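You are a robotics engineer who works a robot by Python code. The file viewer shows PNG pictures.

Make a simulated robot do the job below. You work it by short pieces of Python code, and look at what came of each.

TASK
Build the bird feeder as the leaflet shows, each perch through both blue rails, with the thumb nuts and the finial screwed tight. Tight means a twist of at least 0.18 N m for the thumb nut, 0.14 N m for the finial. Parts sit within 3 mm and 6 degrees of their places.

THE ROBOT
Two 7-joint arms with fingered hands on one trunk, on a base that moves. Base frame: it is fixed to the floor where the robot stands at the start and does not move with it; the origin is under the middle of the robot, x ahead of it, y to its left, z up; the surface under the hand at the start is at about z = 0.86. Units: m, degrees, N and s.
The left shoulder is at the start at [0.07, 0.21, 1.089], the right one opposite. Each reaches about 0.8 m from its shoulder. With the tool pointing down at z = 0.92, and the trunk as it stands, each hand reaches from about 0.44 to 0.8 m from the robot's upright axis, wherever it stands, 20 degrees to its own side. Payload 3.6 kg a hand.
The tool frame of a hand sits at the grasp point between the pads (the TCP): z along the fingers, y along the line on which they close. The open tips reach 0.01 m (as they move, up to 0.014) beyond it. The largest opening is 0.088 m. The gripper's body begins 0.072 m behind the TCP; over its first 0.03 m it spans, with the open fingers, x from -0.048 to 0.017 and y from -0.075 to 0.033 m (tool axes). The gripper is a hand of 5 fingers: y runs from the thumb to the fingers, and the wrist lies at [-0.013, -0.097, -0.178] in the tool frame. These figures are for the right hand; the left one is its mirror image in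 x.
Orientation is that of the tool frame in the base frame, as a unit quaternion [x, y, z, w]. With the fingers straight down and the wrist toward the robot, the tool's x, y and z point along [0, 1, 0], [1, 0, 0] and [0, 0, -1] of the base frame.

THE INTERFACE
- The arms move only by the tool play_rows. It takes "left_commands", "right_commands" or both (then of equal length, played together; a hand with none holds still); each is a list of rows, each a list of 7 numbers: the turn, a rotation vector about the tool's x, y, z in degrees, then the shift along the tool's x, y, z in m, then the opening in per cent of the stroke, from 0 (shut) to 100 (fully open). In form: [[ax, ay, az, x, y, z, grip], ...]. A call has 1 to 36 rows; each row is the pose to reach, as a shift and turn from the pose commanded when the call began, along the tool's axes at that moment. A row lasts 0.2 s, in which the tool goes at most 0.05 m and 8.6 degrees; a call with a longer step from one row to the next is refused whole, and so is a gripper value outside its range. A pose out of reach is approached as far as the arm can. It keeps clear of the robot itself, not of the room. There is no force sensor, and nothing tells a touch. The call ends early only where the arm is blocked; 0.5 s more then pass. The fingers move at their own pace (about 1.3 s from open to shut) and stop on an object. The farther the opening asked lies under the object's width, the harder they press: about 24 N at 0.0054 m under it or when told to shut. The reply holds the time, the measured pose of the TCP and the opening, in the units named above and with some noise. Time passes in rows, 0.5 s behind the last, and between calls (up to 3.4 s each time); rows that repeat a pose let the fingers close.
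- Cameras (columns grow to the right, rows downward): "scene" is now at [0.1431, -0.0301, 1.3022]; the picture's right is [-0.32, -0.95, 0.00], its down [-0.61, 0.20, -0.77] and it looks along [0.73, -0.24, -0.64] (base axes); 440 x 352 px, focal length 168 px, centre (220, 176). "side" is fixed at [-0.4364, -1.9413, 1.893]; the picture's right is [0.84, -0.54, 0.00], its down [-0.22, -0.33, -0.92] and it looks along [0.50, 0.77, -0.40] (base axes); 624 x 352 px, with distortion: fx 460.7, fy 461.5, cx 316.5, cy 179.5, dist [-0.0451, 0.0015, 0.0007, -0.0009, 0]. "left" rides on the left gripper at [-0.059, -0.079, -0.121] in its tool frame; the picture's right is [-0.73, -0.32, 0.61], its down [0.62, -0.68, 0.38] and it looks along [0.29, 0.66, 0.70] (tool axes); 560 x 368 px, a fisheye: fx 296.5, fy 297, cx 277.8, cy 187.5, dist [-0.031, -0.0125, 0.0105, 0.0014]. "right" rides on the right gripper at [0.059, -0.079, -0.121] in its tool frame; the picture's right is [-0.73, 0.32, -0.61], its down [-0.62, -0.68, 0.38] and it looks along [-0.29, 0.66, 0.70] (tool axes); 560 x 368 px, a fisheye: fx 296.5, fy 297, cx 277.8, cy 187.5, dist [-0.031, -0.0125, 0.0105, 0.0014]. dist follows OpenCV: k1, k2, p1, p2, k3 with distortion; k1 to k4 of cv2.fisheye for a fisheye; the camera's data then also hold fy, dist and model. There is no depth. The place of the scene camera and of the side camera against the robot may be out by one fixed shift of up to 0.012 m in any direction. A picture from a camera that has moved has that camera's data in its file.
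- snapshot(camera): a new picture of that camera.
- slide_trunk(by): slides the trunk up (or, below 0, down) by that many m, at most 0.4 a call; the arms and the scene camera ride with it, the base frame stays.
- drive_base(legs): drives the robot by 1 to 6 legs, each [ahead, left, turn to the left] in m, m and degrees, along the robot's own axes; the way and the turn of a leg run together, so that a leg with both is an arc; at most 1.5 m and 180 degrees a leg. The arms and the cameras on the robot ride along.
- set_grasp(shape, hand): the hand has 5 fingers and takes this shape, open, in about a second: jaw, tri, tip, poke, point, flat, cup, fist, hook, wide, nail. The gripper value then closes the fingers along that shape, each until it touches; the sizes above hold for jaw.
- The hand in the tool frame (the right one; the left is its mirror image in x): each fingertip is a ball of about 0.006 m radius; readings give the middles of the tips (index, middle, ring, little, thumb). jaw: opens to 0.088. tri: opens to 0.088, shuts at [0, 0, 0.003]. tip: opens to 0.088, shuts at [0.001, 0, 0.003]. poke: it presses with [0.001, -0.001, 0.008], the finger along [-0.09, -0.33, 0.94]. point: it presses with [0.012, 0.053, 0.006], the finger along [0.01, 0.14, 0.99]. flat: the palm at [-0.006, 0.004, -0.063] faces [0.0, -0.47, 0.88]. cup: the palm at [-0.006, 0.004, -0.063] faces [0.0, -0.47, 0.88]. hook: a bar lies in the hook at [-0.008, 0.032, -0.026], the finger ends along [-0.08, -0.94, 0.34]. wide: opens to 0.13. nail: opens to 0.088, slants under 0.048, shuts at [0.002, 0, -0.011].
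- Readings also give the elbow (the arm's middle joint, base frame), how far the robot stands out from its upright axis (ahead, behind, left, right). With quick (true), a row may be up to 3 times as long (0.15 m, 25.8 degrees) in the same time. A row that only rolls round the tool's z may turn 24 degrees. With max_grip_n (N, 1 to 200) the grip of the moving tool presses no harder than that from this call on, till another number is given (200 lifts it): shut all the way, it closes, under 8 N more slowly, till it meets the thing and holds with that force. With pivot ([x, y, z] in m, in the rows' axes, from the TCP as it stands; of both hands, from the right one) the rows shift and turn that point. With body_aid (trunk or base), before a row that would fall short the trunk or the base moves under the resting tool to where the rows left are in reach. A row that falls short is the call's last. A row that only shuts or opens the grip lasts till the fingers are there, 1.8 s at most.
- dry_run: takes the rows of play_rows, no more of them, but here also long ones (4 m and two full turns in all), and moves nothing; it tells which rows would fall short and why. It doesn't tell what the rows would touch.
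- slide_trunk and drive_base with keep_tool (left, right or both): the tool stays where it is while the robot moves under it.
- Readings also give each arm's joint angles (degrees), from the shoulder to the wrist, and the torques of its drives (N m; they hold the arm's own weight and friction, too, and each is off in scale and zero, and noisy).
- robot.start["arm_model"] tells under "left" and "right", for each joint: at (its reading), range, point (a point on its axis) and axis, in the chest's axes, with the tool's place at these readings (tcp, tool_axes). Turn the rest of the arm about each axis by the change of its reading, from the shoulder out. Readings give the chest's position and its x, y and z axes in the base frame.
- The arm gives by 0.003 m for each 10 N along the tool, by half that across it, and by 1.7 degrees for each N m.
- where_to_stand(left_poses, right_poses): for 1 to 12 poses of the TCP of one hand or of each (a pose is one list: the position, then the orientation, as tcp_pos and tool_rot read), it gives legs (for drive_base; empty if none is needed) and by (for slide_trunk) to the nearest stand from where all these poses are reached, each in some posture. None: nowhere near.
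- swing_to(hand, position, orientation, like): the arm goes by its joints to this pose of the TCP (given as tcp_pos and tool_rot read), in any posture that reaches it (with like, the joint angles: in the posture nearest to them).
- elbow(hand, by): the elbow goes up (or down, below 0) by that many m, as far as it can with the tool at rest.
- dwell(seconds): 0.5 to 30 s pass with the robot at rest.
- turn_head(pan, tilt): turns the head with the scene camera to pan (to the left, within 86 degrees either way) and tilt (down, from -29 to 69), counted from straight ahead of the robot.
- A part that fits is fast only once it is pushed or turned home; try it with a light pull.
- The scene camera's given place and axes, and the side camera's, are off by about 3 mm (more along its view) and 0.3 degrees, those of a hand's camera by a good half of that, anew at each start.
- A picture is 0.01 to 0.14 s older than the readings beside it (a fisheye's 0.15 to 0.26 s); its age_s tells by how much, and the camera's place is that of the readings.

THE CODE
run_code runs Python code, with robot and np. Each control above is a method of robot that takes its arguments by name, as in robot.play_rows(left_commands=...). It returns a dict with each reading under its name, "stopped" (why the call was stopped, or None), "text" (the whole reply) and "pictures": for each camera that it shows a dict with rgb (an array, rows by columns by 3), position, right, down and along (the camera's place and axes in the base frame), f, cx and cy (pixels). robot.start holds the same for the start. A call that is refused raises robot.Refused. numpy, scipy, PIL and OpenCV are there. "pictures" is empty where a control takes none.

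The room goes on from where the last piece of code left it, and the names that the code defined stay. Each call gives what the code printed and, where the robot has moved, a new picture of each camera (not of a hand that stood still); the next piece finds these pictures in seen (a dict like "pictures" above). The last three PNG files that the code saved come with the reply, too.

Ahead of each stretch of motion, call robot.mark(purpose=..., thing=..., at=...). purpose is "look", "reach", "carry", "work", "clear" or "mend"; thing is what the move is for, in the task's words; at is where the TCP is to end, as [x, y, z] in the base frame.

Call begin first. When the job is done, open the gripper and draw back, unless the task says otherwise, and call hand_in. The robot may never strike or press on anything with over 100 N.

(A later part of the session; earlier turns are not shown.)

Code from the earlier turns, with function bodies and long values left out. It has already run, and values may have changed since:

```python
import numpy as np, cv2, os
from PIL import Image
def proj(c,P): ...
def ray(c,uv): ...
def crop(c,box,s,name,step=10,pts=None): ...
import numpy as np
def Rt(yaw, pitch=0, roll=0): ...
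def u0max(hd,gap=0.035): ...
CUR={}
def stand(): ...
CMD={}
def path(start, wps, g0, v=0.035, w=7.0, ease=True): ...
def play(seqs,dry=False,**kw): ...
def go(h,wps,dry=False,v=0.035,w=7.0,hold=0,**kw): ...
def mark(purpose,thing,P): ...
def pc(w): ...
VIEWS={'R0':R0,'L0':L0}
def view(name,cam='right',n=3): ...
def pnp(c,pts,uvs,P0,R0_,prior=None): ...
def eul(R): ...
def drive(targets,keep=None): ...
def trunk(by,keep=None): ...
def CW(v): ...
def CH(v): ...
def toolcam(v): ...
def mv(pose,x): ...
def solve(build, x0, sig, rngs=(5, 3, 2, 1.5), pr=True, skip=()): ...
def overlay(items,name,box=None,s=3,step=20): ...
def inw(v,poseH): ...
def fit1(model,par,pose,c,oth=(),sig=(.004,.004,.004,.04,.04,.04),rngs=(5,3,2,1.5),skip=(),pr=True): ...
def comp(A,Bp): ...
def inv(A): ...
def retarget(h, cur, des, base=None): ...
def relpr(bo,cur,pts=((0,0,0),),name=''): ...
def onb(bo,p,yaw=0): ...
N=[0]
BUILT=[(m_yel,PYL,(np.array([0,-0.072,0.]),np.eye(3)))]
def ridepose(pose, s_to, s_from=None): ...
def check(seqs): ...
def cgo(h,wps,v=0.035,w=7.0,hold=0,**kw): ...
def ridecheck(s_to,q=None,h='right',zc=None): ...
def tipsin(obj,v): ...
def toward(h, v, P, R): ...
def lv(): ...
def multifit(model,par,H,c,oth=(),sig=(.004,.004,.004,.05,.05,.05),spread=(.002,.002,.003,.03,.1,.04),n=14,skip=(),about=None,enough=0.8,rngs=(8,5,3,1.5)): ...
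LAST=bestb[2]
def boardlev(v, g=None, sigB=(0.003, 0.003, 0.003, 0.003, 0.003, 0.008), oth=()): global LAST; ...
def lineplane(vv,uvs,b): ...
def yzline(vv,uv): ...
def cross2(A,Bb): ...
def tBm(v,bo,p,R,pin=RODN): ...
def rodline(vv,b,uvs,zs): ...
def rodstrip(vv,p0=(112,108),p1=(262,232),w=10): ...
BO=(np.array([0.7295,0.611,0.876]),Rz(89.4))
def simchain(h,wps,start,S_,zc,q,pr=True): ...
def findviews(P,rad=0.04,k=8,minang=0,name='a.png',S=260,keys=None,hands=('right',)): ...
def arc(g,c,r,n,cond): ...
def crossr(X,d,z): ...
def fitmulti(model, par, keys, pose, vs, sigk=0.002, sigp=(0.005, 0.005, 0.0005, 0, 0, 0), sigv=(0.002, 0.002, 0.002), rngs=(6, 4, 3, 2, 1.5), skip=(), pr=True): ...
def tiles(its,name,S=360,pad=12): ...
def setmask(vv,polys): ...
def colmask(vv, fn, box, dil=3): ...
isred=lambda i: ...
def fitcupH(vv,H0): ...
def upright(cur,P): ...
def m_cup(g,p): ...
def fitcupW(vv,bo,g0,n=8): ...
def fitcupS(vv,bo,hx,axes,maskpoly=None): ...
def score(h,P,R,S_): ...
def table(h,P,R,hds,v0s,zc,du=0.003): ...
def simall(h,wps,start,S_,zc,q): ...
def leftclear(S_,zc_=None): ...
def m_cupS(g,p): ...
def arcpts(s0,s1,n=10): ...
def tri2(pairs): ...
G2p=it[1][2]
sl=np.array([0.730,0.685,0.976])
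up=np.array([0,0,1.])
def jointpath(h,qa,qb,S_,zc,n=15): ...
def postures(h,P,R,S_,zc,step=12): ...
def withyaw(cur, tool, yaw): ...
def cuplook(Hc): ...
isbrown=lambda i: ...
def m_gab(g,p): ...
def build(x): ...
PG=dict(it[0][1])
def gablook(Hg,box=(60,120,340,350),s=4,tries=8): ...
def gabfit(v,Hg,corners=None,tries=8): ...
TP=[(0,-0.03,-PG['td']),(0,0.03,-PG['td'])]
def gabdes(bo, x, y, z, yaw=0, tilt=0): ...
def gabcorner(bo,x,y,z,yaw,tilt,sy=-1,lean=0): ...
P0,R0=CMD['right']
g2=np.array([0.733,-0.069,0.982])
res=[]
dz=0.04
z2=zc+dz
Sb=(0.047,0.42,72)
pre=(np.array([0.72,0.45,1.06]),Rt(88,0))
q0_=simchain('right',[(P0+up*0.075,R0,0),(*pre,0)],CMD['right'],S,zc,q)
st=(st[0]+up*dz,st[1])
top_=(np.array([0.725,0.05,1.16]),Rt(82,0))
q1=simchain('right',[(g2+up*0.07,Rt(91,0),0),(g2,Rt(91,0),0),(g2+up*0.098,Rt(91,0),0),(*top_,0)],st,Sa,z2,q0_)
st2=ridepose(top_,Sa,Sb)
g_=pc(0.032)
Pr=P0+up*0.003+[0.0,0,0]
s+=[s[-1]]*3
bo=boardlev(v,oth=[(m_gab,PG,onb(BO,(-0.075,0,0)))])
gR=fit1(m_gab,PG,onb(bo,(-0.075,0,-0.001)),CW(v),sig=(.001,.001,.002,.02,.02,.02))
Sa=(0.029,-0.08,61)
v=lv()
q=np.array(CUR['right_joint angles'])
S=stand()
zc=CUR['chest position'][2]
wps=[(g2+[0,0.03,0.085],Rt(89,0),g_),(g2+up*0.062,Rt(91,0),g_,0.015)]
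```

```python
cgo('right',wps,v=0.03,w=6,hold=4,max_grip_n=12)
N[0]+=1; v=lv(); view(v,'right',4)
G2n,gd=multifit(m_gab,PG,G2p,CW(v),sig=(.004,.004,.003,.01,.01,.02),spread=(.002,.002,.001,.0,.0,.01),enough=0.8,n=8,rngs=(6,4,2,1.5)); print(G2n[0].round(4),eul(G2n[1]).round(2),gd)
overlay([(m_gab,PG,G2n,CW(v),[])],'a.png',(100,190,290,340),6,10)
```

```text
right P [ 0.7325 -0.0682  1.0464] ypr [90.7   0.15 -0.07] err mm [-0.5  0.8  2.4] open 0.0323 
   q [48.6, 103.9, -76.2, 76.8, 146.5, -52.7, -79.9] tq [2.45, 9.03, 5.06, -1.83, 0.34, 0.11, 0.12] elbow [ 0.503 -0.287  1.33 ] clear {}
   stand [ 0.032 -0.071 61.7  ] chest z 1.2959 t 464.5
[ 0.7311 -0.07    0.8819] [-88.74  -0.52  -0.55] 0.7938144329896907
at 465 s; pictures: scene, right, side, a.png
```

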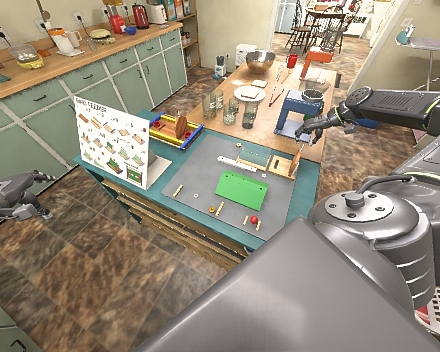

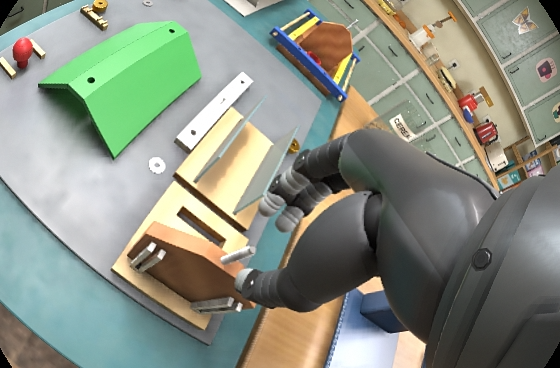

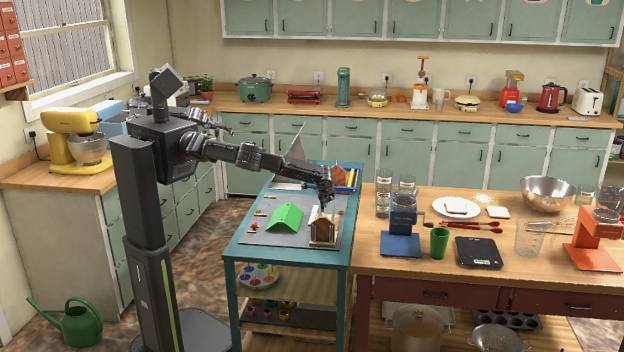

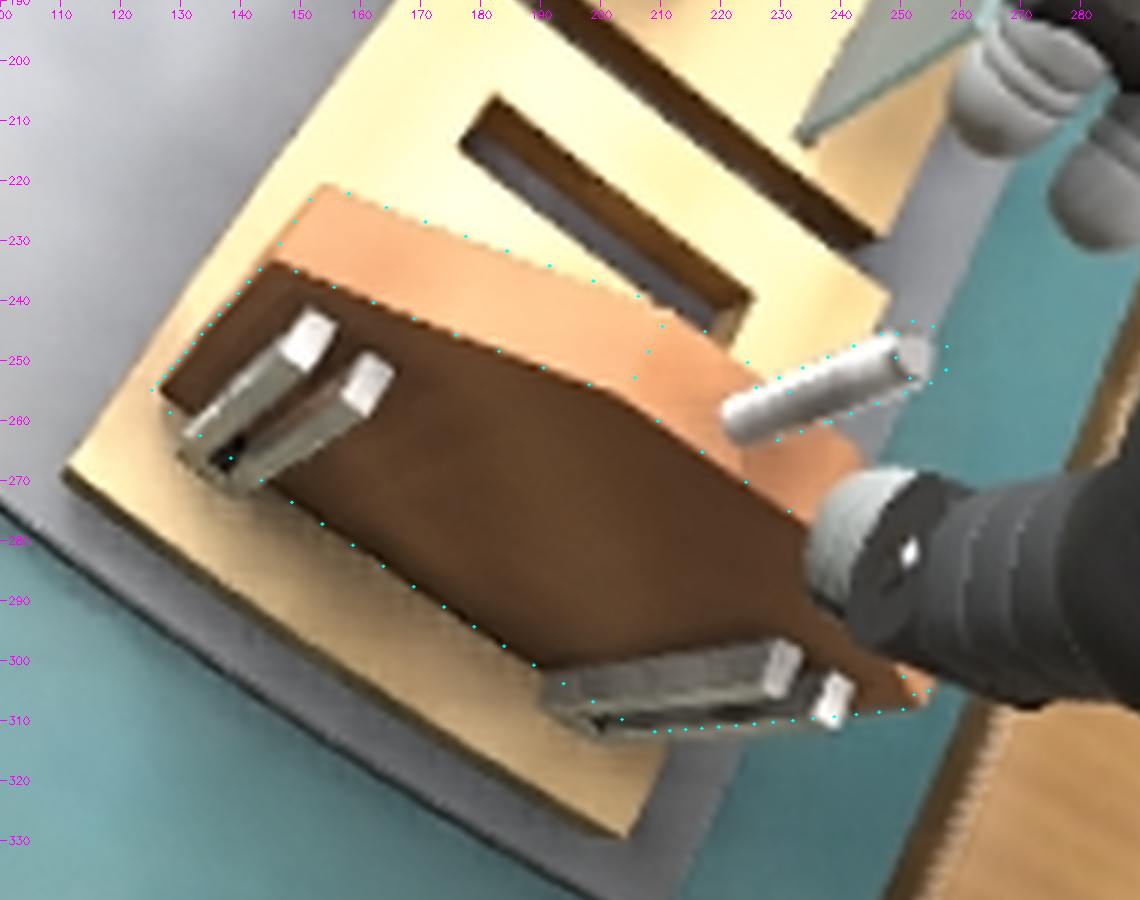

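```python
def onplane(vv,pose,uv,ax,val):
    c=CW(vv); o=(c['position']-pose[0])@pose[1]; d=ray(c,np.array(uv,float))@pose[1]; return ((o+d*(val-o[ax])/d[ax])*1000).round(1)
for uv in [(152,241.3),(156,244),(161.3,248.3),(165.7,251.5),(230,296.5),(233.7,299.3),(238.5,302.3),(242,305)]: print(uv,onplane(v,G2n,uv,0,0.006))
vG2a=v; G2a=G2n
Rg=Rt(eul(G2n[1])[0]+180,0); w=toward('right',v,G2n[0]+[0.002,0.001,0.0985],Rg)
cgo('right',[(w[0],w[1],pc(0.032),0.014)],hold=4,max_grip_n=12)
N[0]+=1; v=lv(); view(v,'right',4)
crop(VIEWS[v],(120,170,340,330),5,'a.png',10)
```

```text
(152, 241.3) [  6.  -42.3  81.7]
(156, 244) [  6.  -38.9  82.3]
(161.3, 248.3) [  6.  -34.   81.7]
(165.7, 251.5) [  6.  -30.2  81.8]
(230, 296.5) [ 6.  30.4 79.4]
(233.7, 299.3) [ 6.  34.7 78.4]
(238.5, 302.3) [ 6.  39.6 78.3]
(242, 305) [ 6.  44.  77.1]
right P [ 0.7333 -0.0702  0.9801] ypr [91.31 -0.32 -0.12] err mm [ 1.   0.2 -0.2] open 0.0323 
   q [48.0, 98.1, -84.7, 72.2, 153.6, -47.5, -89.4] tq [4.23, 10.01, 4.42, -1.5, 0.33, 0.09, 0.16] elbow [ 0.515 -0.269  1.307] clear {'gables': 0.08}
   stand [ 0.032 -0.071 61.7  ] chest z 1.2959 t 466.8
at 467 s; pictures: scene, right, side, a.png
```

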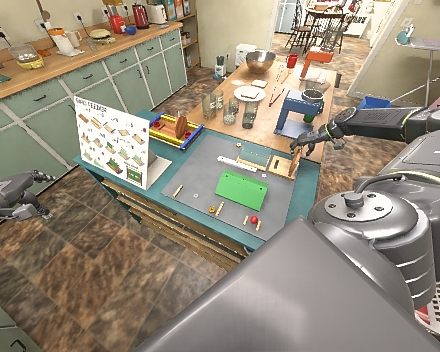

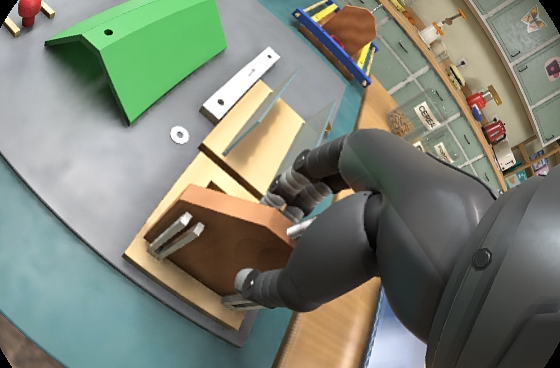

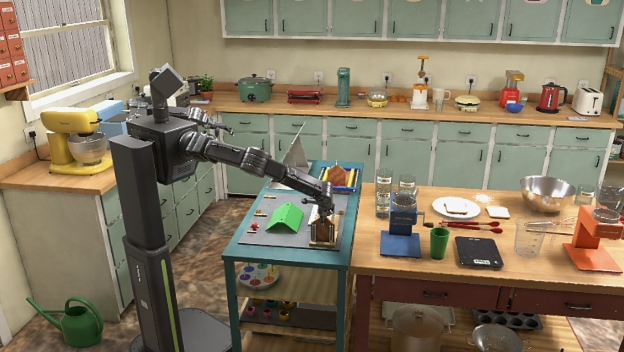

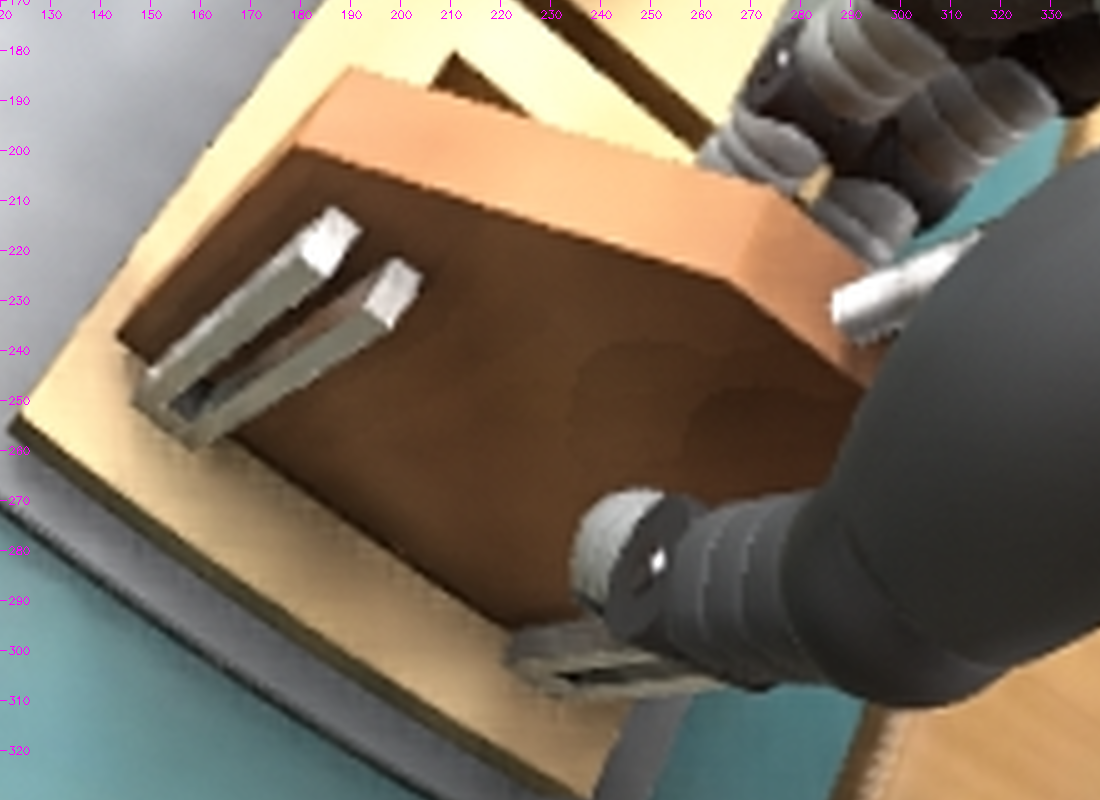

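```python
PG.update(grv=1,ten=0,gy=0.0365,gw=0.0023,gt=0.004,gd=0.007,hg=0.080)
GM=[(234,280),(237,269),(250,266),(262,270),(280,268),(288,250),(292,240),(285,236),(285,228),(280,212),(272,204),(258,202),(262,190),(300,150),(345,122),(560,120),(560,368),(330,368),(312,314),(275,310),(245,300)]
def polymask(vv,poly):
    m=np.zeros((368,560),np.uint8); cv2.fillPoly(m,[np.array(poly,np.int32)],1); VIEWS[vv]['mask']=np.maximum(m,(np.hypot(*(np.mgrid[:368,:560]-np.array([187,278])[:,None,None]))>310).astype(np.uint8))
polymask(v,GM); polymask(vG2a,[(233,282),(236,268),(250,266),(280,266),(290,245),(290,232),(275,230),(258,215),(258,195),(300,150),(345,122),(560,120),(560,368),(330,368),(312,314),(275,310),(255,302),(240,297)])
pts=[(0.006,-0.05,0),(0.006,-0.05,PG['hs']),(0.006,-PG['f'],PG['h']),(-0.006,-0.05,PG['hs'])]
pa_,Ra_,e=pnp(CW(v),pts,[(143.5,237),(179,199),(265,225.5),(189.5,183.5)],G2n[0],G2n[1],prior=np.array([.005,.005,.003,.03,.03,.03])); print(e.round(1))
keys=['w','hs','h','f','gy','gw','gt','gd','hg','ht']; nk=len(keys)
def build(x):
    par=dict(PG); par.update({k:PG[k]+x[i] for i,k in enumerate(keys)})
    return [(m_gab,par,mv(G2a,x[nk:nk+6]),CW(vG2a),[]),(m_gab,par,mv((pa_,Ra_),x[nk+6:nk+12]),CW(v),[])]
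sig=[.0003,.001,.001,.001,.001,.0005,.0005,.002,.002,.001]+[.003,.003,.003,.02,.02,.02]*2
x,sd=solve(build,np.zeros(len(sig)),sig,(3,2,1.5,1.5)); it=build(x); print({k:round(it[0][1][k]*1000,1) for k in keys},(sd[:nk]*1000).round(1))
for i in it: print(i[2][0].round(4),eul(i[2][1]).round(2))
tiles(it,'a.png',800,5); G2n=it[1][2]; rel,tp=tipsin(G2n,v)
```

```text
[[-0.3  0.2]
 [-0.4  0.1]
 [ 0.1  0.1]
 [ 0.5 -0.4]]
   fit n/med px: [(197, 0.2), (133, 0.17)]
{'w': np.float64(50.1), 'hs': np.float64(86.3), 'h': np.float64(116.3), 'f': np.float64(13.1), 'gy': np.float64(36.1), 'gw': np.float64(2.4), 'gt': np.float64(3.9), 'gd': np.float64(6.9), 'hg': np.float64(81.2), 'ht': np.float64(149.3)} [0.2 0.5 0.6 0.2 0.2 0.1 0.1 0.1 0.5 0.6]
[ 0.7318 -0.0698  0.8804] [-89.18  -0.58  -0.1 ]
[ 0.7335 -0.0702  0.8802] [-88.95  -0.63  -0.42]
tips in part frame [[-21.6, -6.6, 96.4], [-20.8, 7.2, 96.7], [24.5, 1.3, 96.4]] tcp [ 1.2  0.2 99.6]
at 467 s; pictures: a.png
```

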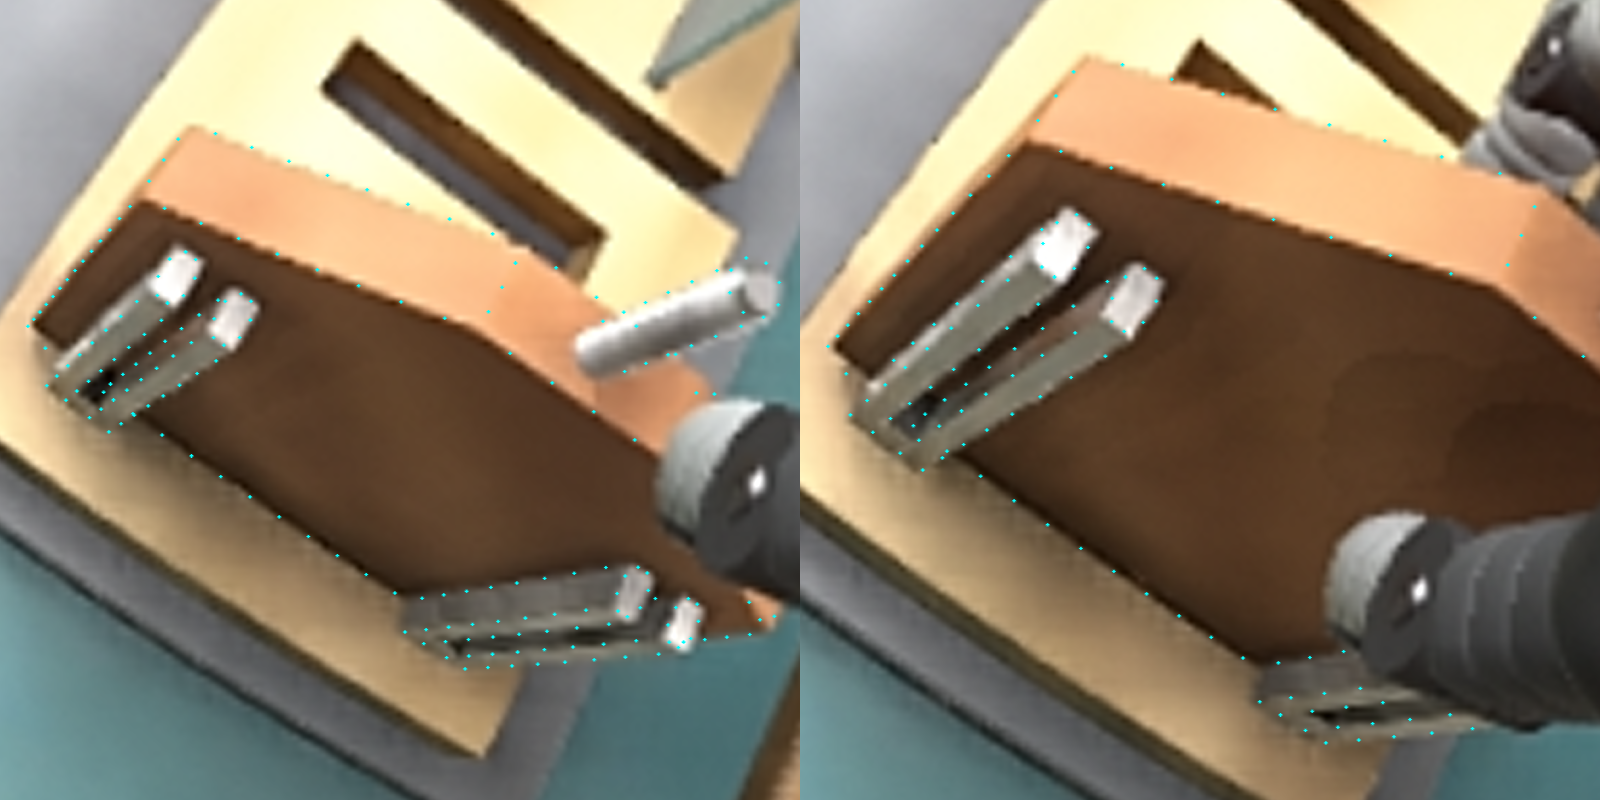

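```python
PG.update(gy=0.0361,gw=0.0024,gt=0.0039,gd=0.0069,hg=0.0808,hs=0.0858,h=0.116,ht=0.149)
P0,R0=CMD['right']
play({'right':[(P0,R0,0)]*7},max_grip_n=12)
H0=comp(inv(toolcam(v)),G2n)
mark('carry','second gable',sl)
top_=(np.array([0.725,0.05,1.16]),Rt(82,0))
cgo('right',[(P0+up*0.02,R0,0,0.004),(P0+up*0.05,R0,0,0.012),(P0+[0,0.005,0.10],R0,0,0.02),(*top_,0,0.02)],hold=4,max_grip_n=12)
PG['ten']=1
N[0]+=1; v=lv(); view(v,'right',4)
GM2=[(236,268),(240,253),(256,247),(276,249),(283,242),(275,238),(276,222),(262,213),(255,205),(262,195),(300,150),(345,122),(560,120),(560,368),(330,368),(312,301),(290,299),(274,289),(250,282)]
polymask(v,GM2)
Hg,gd=multifit(m_gab,PG,H0,CH(v),sig=(.004,.004,.003,.05,.05,.05),spread=(.001,.001,.001,.025,.025,.04),about=np.zeros(3),enough=0.8,n=20); cur=inw(v,Hg)
print(gd,cur[0].round(4),eul(cur[1]).round(2)); _=tipsin(cur,v)
overlay([(m_gab,PG,Hg,CH(v),[])],'a.png',(110,160,320,330),5,10)
print(ridecheck(Sb)); print([ridepose(CMD['right'],stand(),s_)[0].round(2).tolist() for s_ in arcpts(stand(),Sb,5)],[round(u0max(s_[2])-s_[0],3) for s_ in arcpts(stand(),Sb,5)])
```

```text
right P [ 0.7327 -0.0696  0.9814] ypr [91.31 -0.32 -0.12] err mm [0.4 0.8 1.1] open 0.0056 
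   q [48.0, 98.3, -84.7, 72.6, 153.5, -47.3, -89.2] tq [3.75, 10.13, 4.45, -1.99, 0.51, 0.03, 0.11] elbow [ 0.518 -0.272  1.308] clear {'gables': 0.08}
   stand [ 0.032 -0.071 61.7  ] chest z 1.2965 t 470.5
right P [0.7269 0.0509 1.1603] ypr [82.01 -0.1   0.21] err mm [1.9 0.9 0.3] open 0.0057 
   q [45.8, 96.7, -43.5, 84.8, 114.9, -61.4, -35.2] tq [6.02, 9.68, 5.84, -0.36, 0.4, 0.44, 0.09] elbow [ 0.524 -0.258  1.323] clear {}
   stand [ 0.032 -0.071 61.7  ] chest z 1.2965 t 475.6
0.9408284023668639 [0.7251 0.0497 1.0621] [-99.44  -0.11  -0.59]
tips in part frame [[-10.5, -7.8, 93.8], [-10.4, 8.9, 95.4], [10.0, 0.4, 95.9]] tcp [-2.5  0.3 98. ]
{'leaf': 0.168, 'jars': 0.283, 'grinder': 0.207, 'gables': 0.252, 'panes': 0.305, 'table': 0.376, 'feeder': 0.222}
[[0.73, 0.17, 1.16], [0.73, 0.3, 1.16], [0.73, 0.42, 1.16], [0.72, 0.54, 1.16], [0.71, 0.66, 1.16]] [np.float64(-0.004), np.float64(-0.008), np.float64(-0.008), np.float64(-0.005), np.float64(0.003)]
at 476 s; pictures: scene, right, side, a.png
```

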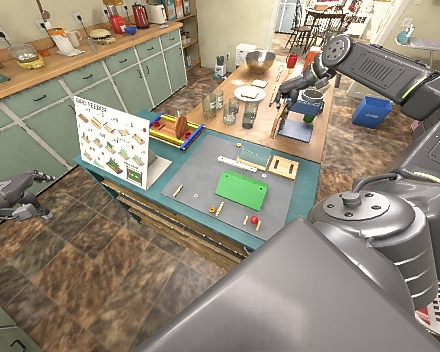

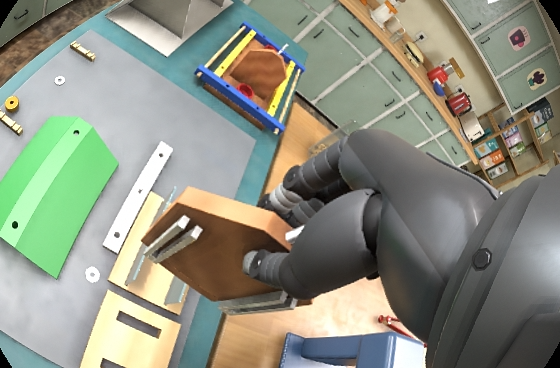

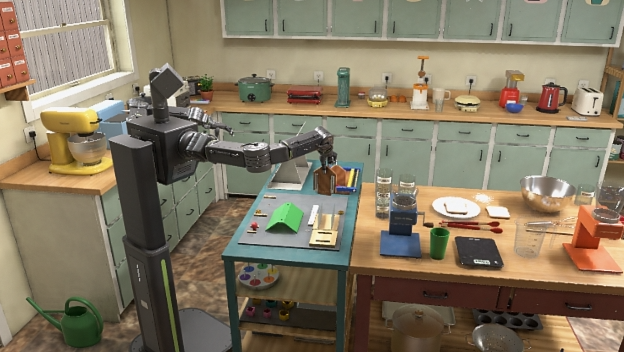

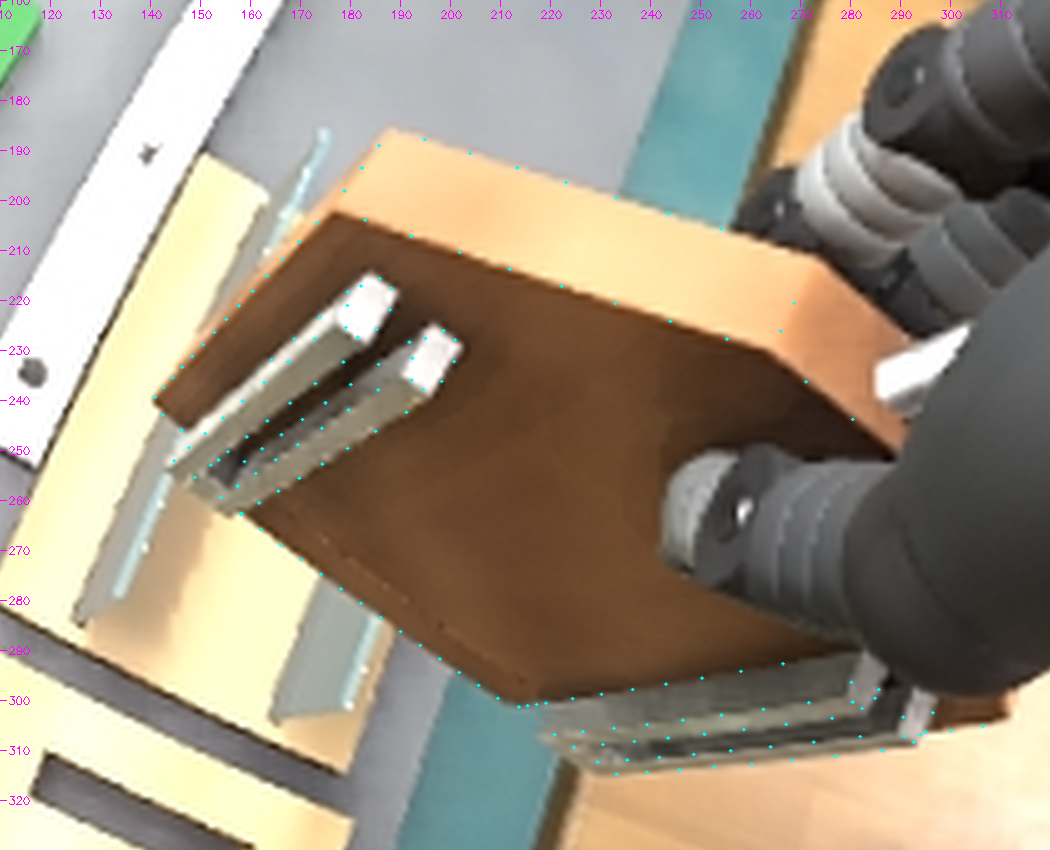

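```python
Sb=(0.042,0.42,72)
drive([Sb])
def gablook(Hg,box=(60,120,340,350),s=4,tries=8,skip=()):
    N[0]+=1; v=lv(); view(v,'right',4); polymask(v,GM2)
    H,gd=multifit(m_gab,PG,Hg,CH(v),sig=(.003,.003,.003,.03,.03,.03),spread=(.0005,.0005,.001,.015,.015,.02),about=np.zeros(3),enough=0.9,n=tries,rngs=(5,3,2,1.5),skip=skip); cur=inw(v,H)
    print(v,'in hand',(H[0]*1000).round(1),'good %.2f'%gd)
    bo=boardlev(v,oth=[(m_gab,PG,cur)]); rel=relpr(bo,cur,[(0,-0.03,-PG['td']),(0,0.03,-PG['td'])])
    im=overlay(LAST+[(m_gab,PG,H,CH(v),[])],None,box,s,50); Image.fromarray((255*(im/255.)**0.8).astype(np.uint8)).save('a.png')
    return v,H,cur,bo,rel
v,Hg,cur,bo,rel=gablook(Hg,(0,100,360,368),3)
```

```text
left P [0.0479 0.9741 1.1348] ypr [56.36 15.1   0.14] err mm [0. 0. 0.] open 0.0878 
   q [91.0, 61.8, -94.1, 124.8, 43.4, -56.2, 63.5] tq [11.72, -0.86, 7.68, -0.49, -0.34, 0.42, 0.07] elbow [-0.325  0.796  1.296] clear {}
right P [0.7034 0.6577 1.1614] ypr [92.04  0.18  0.18] err mm [0. 0. 0.] open 0.005 
   q [45.8, 96.9, -43.6, 84.9, 115.0, -61.3, -35.2] tq [5.85, 9.2, 5.97, -0.75, 0.36, 0.43, 0.16] elbow [0.553 0.318 1.323] clear {}
   stand [ 0.045  0.417 71.5  ] chest z 1.2967 t 478.9
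v130 in hand [-0.8 -4.2 98.4] good 0.85
   board [0.7296 0.606  0.8761] [89.3  -0.03 -0.04] good 0.95 n 215
 rel mm [[46.02, 55.46, 170.68], [50.24, -4.39, 170.53]] ypr [-175.96   -1.     -0.15]
at 479 s; pictures: scene, right, left, side, a.png
```

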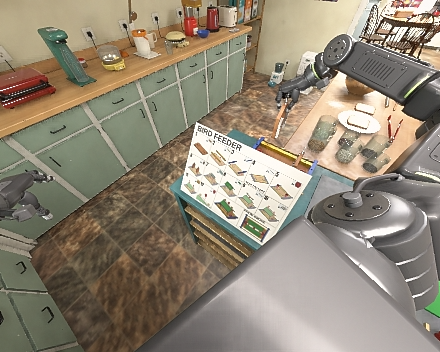

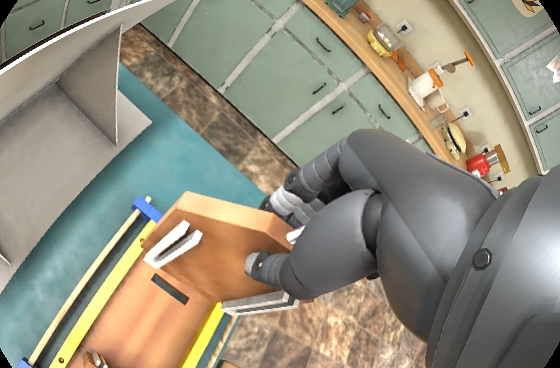

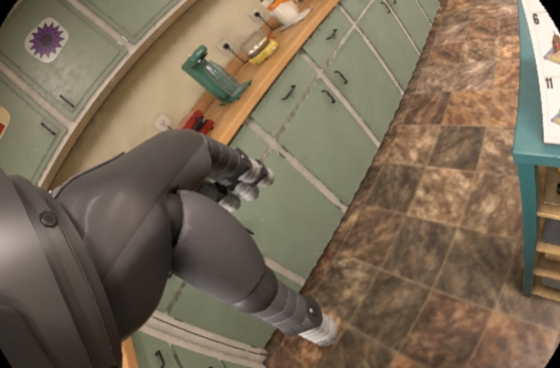

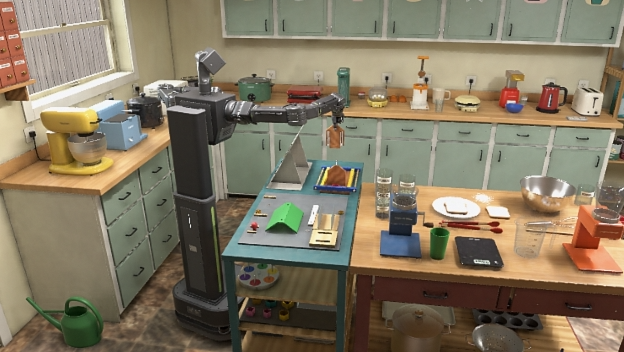

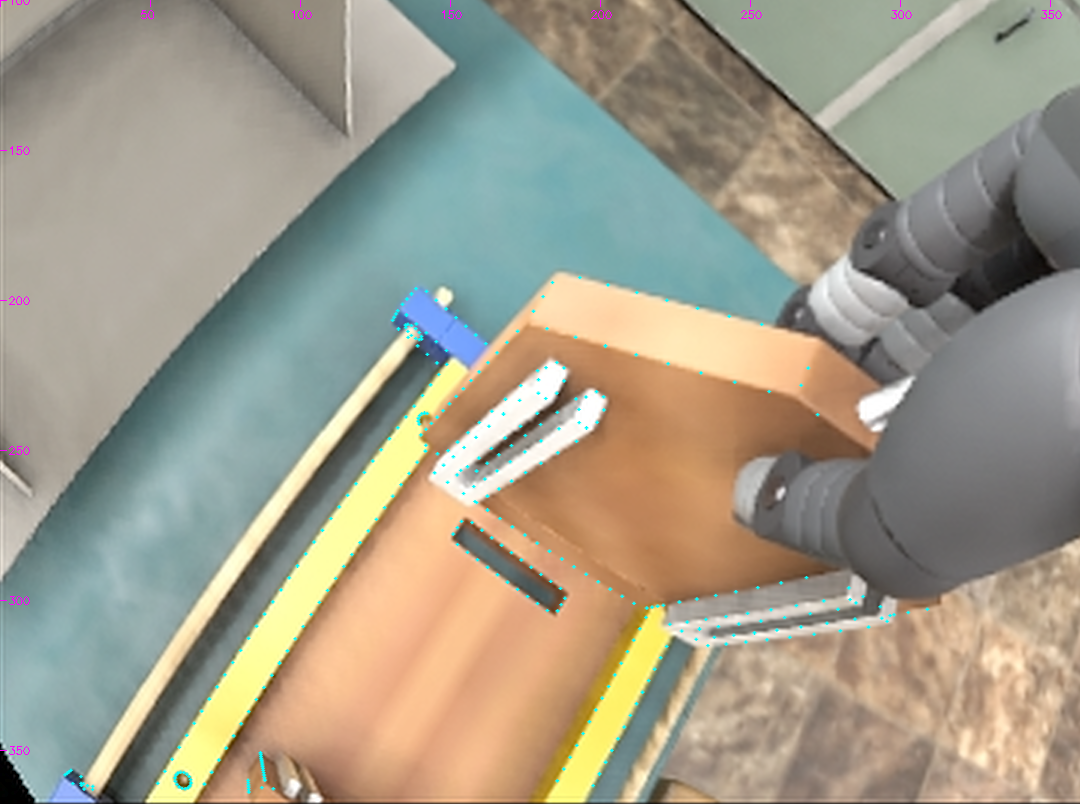

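```python
w=retarget('right',cur,gabcorner(bo,0.075,-0.0283,0.008,180,-3.5,sy=1))
w0=(w[0]+up*0.06+[-0.003,-0.003,0],w[1])
wps=[(w0[0],w0[1],0,0.025),(w[0],w[1],0,0.015)]
simchain('right',wps,CMD['right'],stand(),CUR['chest position'][2],np.array(CUR['right_joint angles']))
cgo('right',wps,w=2,hold=5,max_grip_n=12)
v,Hg,cur,bo,rel=gablook(Hg,(130,230,250,325),8)
```

```text
[0.732 0.679 1.061] [88.  1.  4.] [ 41.  87. -50.  72. 118. -52. -42.] [23, 0.129, 'feeder', 0.0]
     [0.735 0.682 1.001] [88.  1.  4.] [ 37.  82. -52.  67. 121. -47. -49.] [30, 0.076, 'feeder', 0.0]
right P [0.7341 0.6832 1.0006] ypr [87.95  0.77  3.64] err mm [-0.6  0.9  0. ] open 0.005 
   q [36.0, 81.4, -49.6, 66.6, 120.0, -48.0, -48.5] tq [7.86, 11.3, 5.58, -0.21, 0.37, 0.32, 0.06] elbow [0.565 0.369 1.254] clear {'leaf': 0.11, 'feeder': 0.078}
   stand [ 0.045  0.417 71.5  ] chest z 1.2961 t 482.3
v131 in hand [-0.3 -6.  97.9] good 0.89
   board [0.7276 0.6086 0.8757] [89.11  0.01 -0.04] good 0.89 n 141
 rel mm [[71.46, 31.61, 12.71], [71.42, -28.27, 8.97]] ypr [-179.97   -1.03   -3.58]
at 482 s; pictures: scene, right, side, a.png
```

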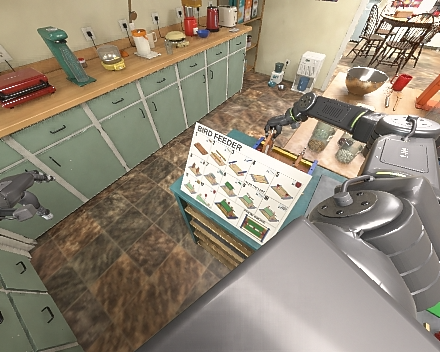

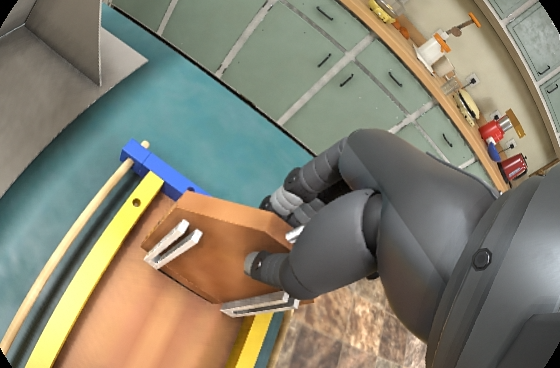

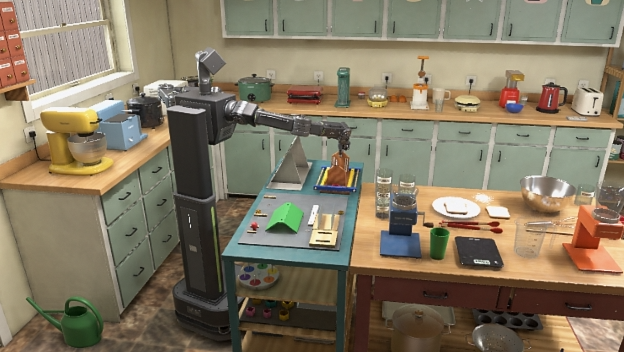

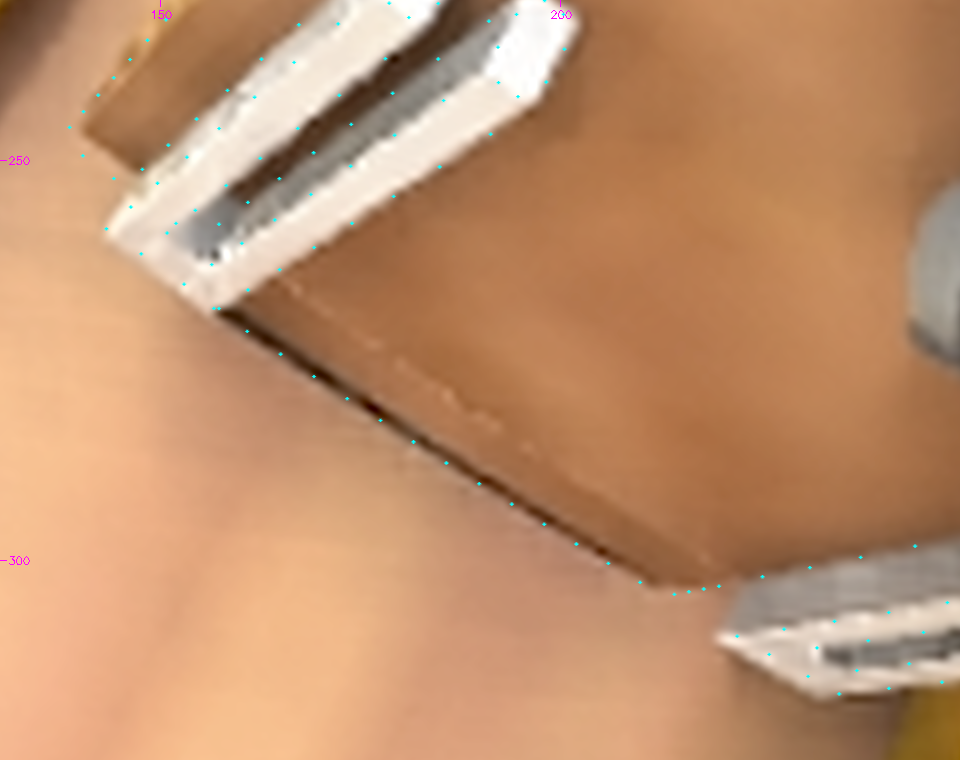

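```python
def gabfit2(v,Hg,bo=None,tries=6):
    H,gd=multifit(m_gab,PG,Hg,CH(v),sig=(.003,.003,.003,.03,.03,.03),spread=(.0005,.0005,.001,.01,.01,.01),about=np.zeros(3),enough=0.93,n=tries,rngs=(3,2,1.5,1.5),skip=('tenon',)); cur=inw(v,H)
    print(v,'in hand',(H[0]*1000).round(1),'good %.2f'%gd)
    if bo is None: bo=boardlev(v,oth=[(m_gab,PG,cur)])
    rel=relpr(bo,cur,TP); return H,cur,bo,rel
def gabshow(v,H,bo,box=(130,230,250,325),s=8,sx=0.075):
    im=overlay([(m_gab,PG,H,CH(v),[])],None,box,s,50)
    t=np.linspace(-1,1,13)[:,None]; X=np.r_[np.array([sx-0.0066,0,0])+t*[0,0.0306,0],np.array([sx,-0.0306,0])+t[::3]*[0.0066,0,0],np.array([sx,0.0306,0])+t[::3]*[0.0066,0,0]]
    for q_ in proj(CW(v),X@bo[1].T+bo[0]): cv2.circle(im,(int((q_[0]-box[0])*s),int((q_[1]-box[1])*s)),2,(255,0,0),-1)
    Image.fromarray((255*(im/255.)**0.8).astype(np.uint8)).save('a.png')
Hg,cur,bo,rel=gabfit2(v,Hg,bo); gabshow(v,Hg,bo)
```

```text
v131 in hand [-1.4 -4.6 98.2] good 0.87
 rel mm [[73.37, 30.28, 11.96], [72.62, -29.64, 8.93]] ypr [179.31  -0.34  -2.9 ]
at 482 s; pictures: a.png
```

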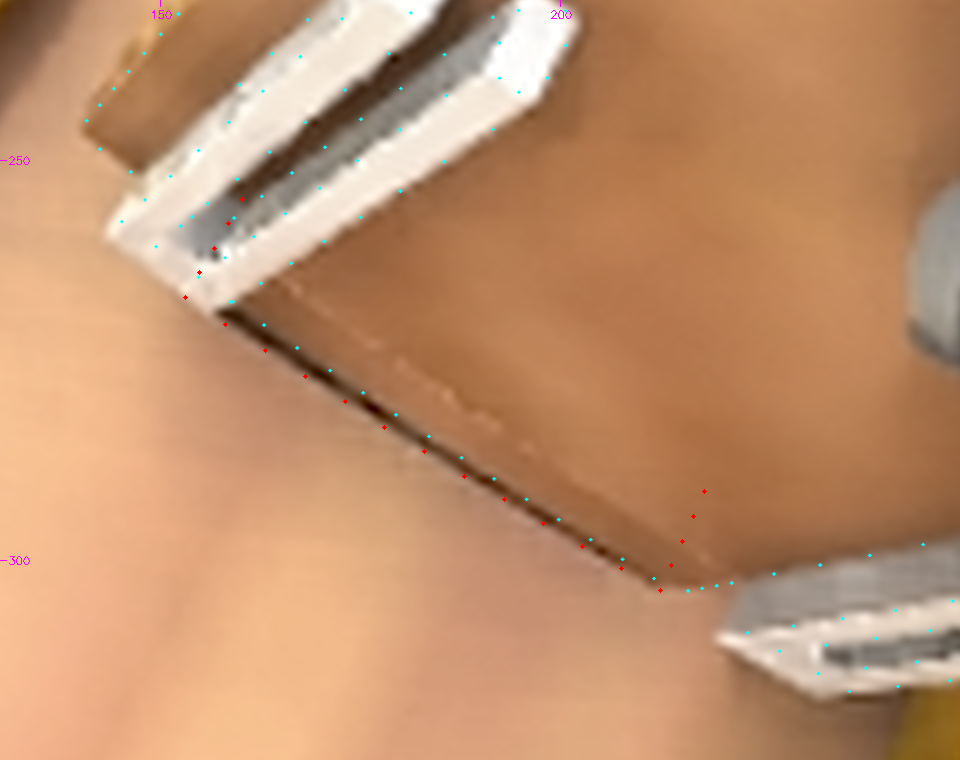

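```python
w=retarget('right',cur,gabcorner(bo,0.075,-0.0283,0.0012,180,-3.5,sy=1))
go('right',[(w[0]+up*0.003,w[1],0,0.003),(w[0],w[1],0,0.002)],w=2,hold=5,max_grip_n=12)
N[0]+=1; v=lv(); view(v,'right',4); polymask(v,GM2)
Hg,cur,bo,rel=gabfit2(v,Hg); gabshow(v,Hg,bo)
```

```text
right P [0.7349 0.6856 0.9925] ypr [88.4   1.32  3.85] err mm [ 0.4  1.8 -0.6] open 0.005 
   q [35.6, 80.0, -49.3, 64.8, 120.9, -48.2, -50.5] tq [7.85, 11.0, 5.43, 0.09, 0.47, 0.31, 0.12] elbow [0.564 0.377 1.245] clear {'leaf': 0.104, 'feeder': 0.071}
   stand [ 0.045  0.417 71.5  ] chest z 1.2961 t 484.2
v132 in hand [-1.4 -4.7 98.2] good 0.88
   board [0.729  0.6097 0.8755] [89.24  0.01 -0.08] good 0.93 n 153
 rel mm [[75.31, 31.06, 3.89], [75.07, -28.84, 0.36]] ypr [179.78  -0.03  -3.37]
at 484 s; pictures: scene, right, side, a.png
```

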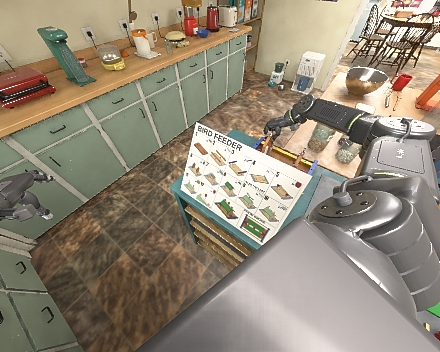

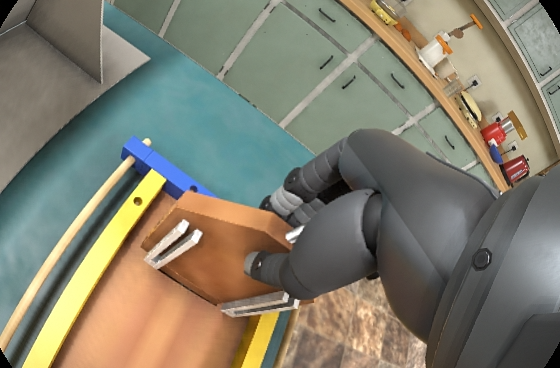

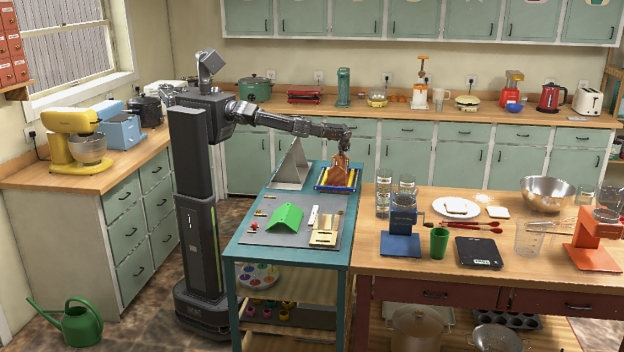

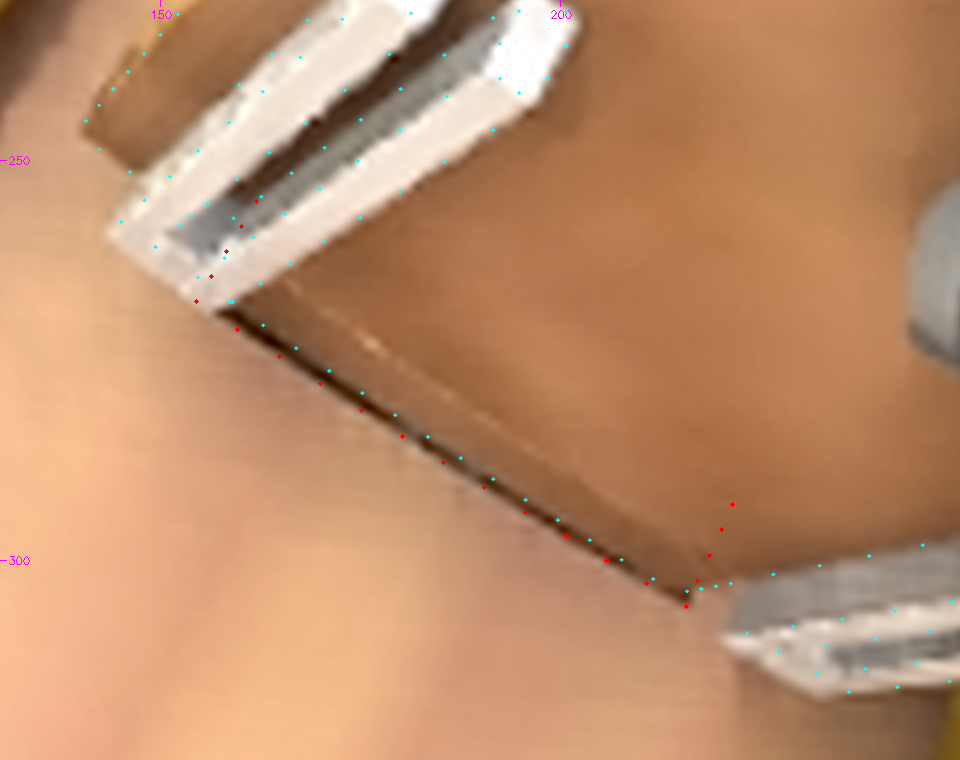

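```python
P0,R0=CMD['right']
go('right',[(P0+[0,0,-0.0033],R0,0,0.0012)],hold=4,max_grip_n=12)
N[0]+=1; v=lv(); view(v,'right',4); polymask(v,GM2)
Hg,cur,bo,rel=gabfit2(v,Hg); gabshow(v,Hg,bo)
```

```text
right P [0.7337 0.6854 0.989 ] ypr [88.4   1.32  3.85] err mm [-0.8  1.7 -0.8] open 0.0052 
   q [35.2, 79.9, -49.4, 64.7, 121.2, -47.8, -50.8] tq [7.65, 11.39, 5.2, -0.01, 0.39, 0.22, 0.12] elbow [0.564 0.377 1.245] clear {'leaf': 0.104, 'feeder': 0.068}
   stand [ 0.045  0.417 71.5  ] chest z 1.2961 t 486.1
v133 in hand [ 0.2 -4.3 98. ] good 0.88
   board [0.7284 0.6092 0.8752] [89.3   0.02 -0.08] good 0.95 n 152
 rel mm [[74.26, 33.31, 1.84], [76.18, -26.48, -2.8]] ypr [-178.19    0.43   -4.44]
at 486 s; pictures: scene, side, a.png
```

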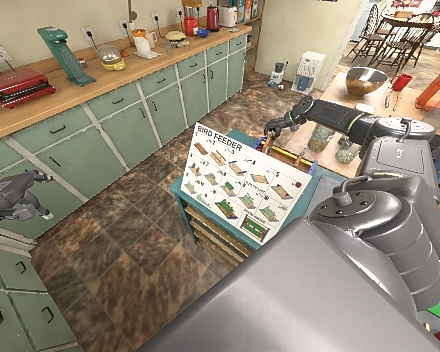

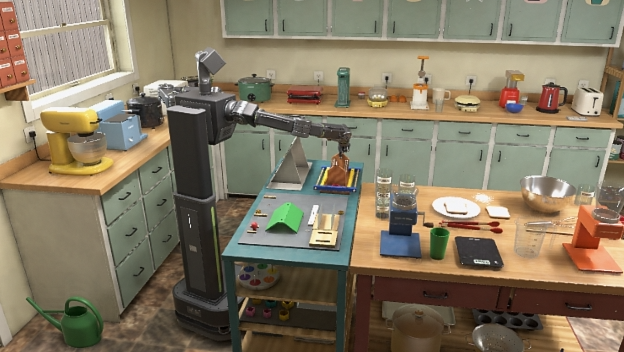

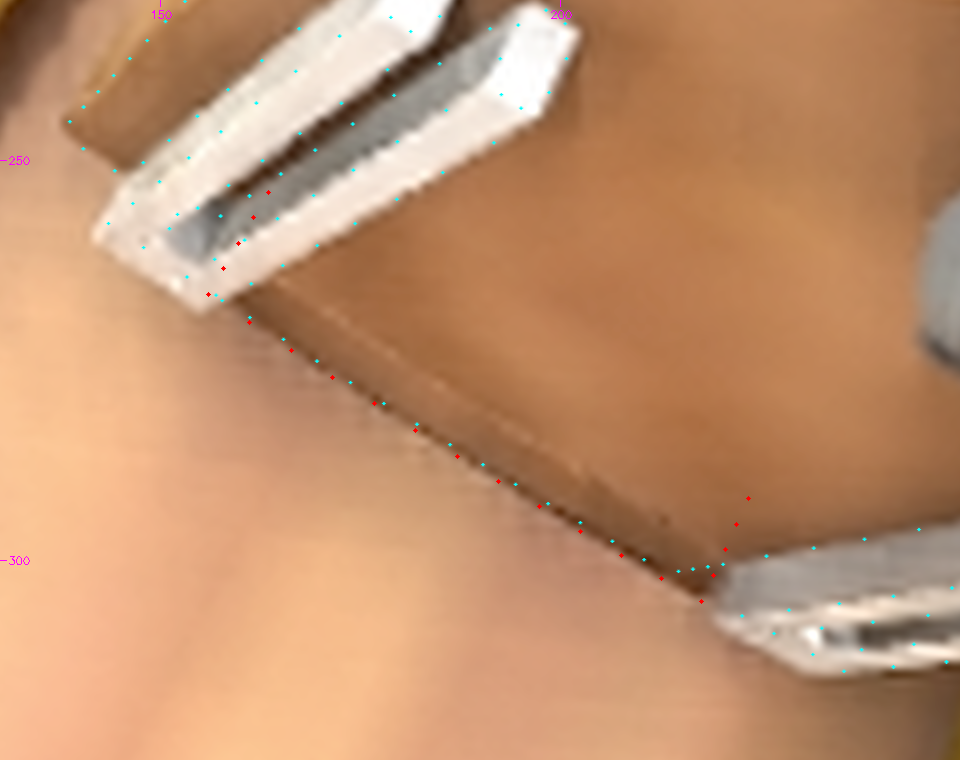

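```python
w=retarget('right',cur,gabcorner(bo,0.0752,-0.0304,-0.0032,180.3,-4.0,sy=1))
go('right',[(w[0],w[1],0,0.0015)],w=1,hold=4,max_grip_n=12)
N[0]+=1; v=lv(); view(v,'right',4); polymask(v,GM2)
Hg,cur,bo,rel=gabfit2(v,Hg); gabshow(v,Hg,bo)
```

```text
right P [0.7368 0.6854 0.9896] ypr [87.18  0.77  3.9 ] err mm [-0.7  1.2  0.4] open 0.0052 
   q [35.6, 79.7, -49.5, 64.4, 120.0, -47.7, -49.2] tq [8.2, 11.19, 5.42, -0.12, 0.38, 0.32, 0.15] elbow [0.562 0.377 1.244] clear {'leaf': 0.103, 'feeder': 0.069}
   stand [ 0.045  0.417 71.5  ] chest z 1.2961 t 488.0
v134 in hand [ 0.5 -3.6 97.8] good 0.96
   board [0.728  0.6088 0.8762] [89.13 -0.01 -0.07] good 0.96 n 157
 rel mm [[75.22, 30.56, 1.55], [75.67, -29.26, -3.07]] ypr [-179.61    0.52   -4.42]
at 488 s; pictures: scene, side, a.png
```

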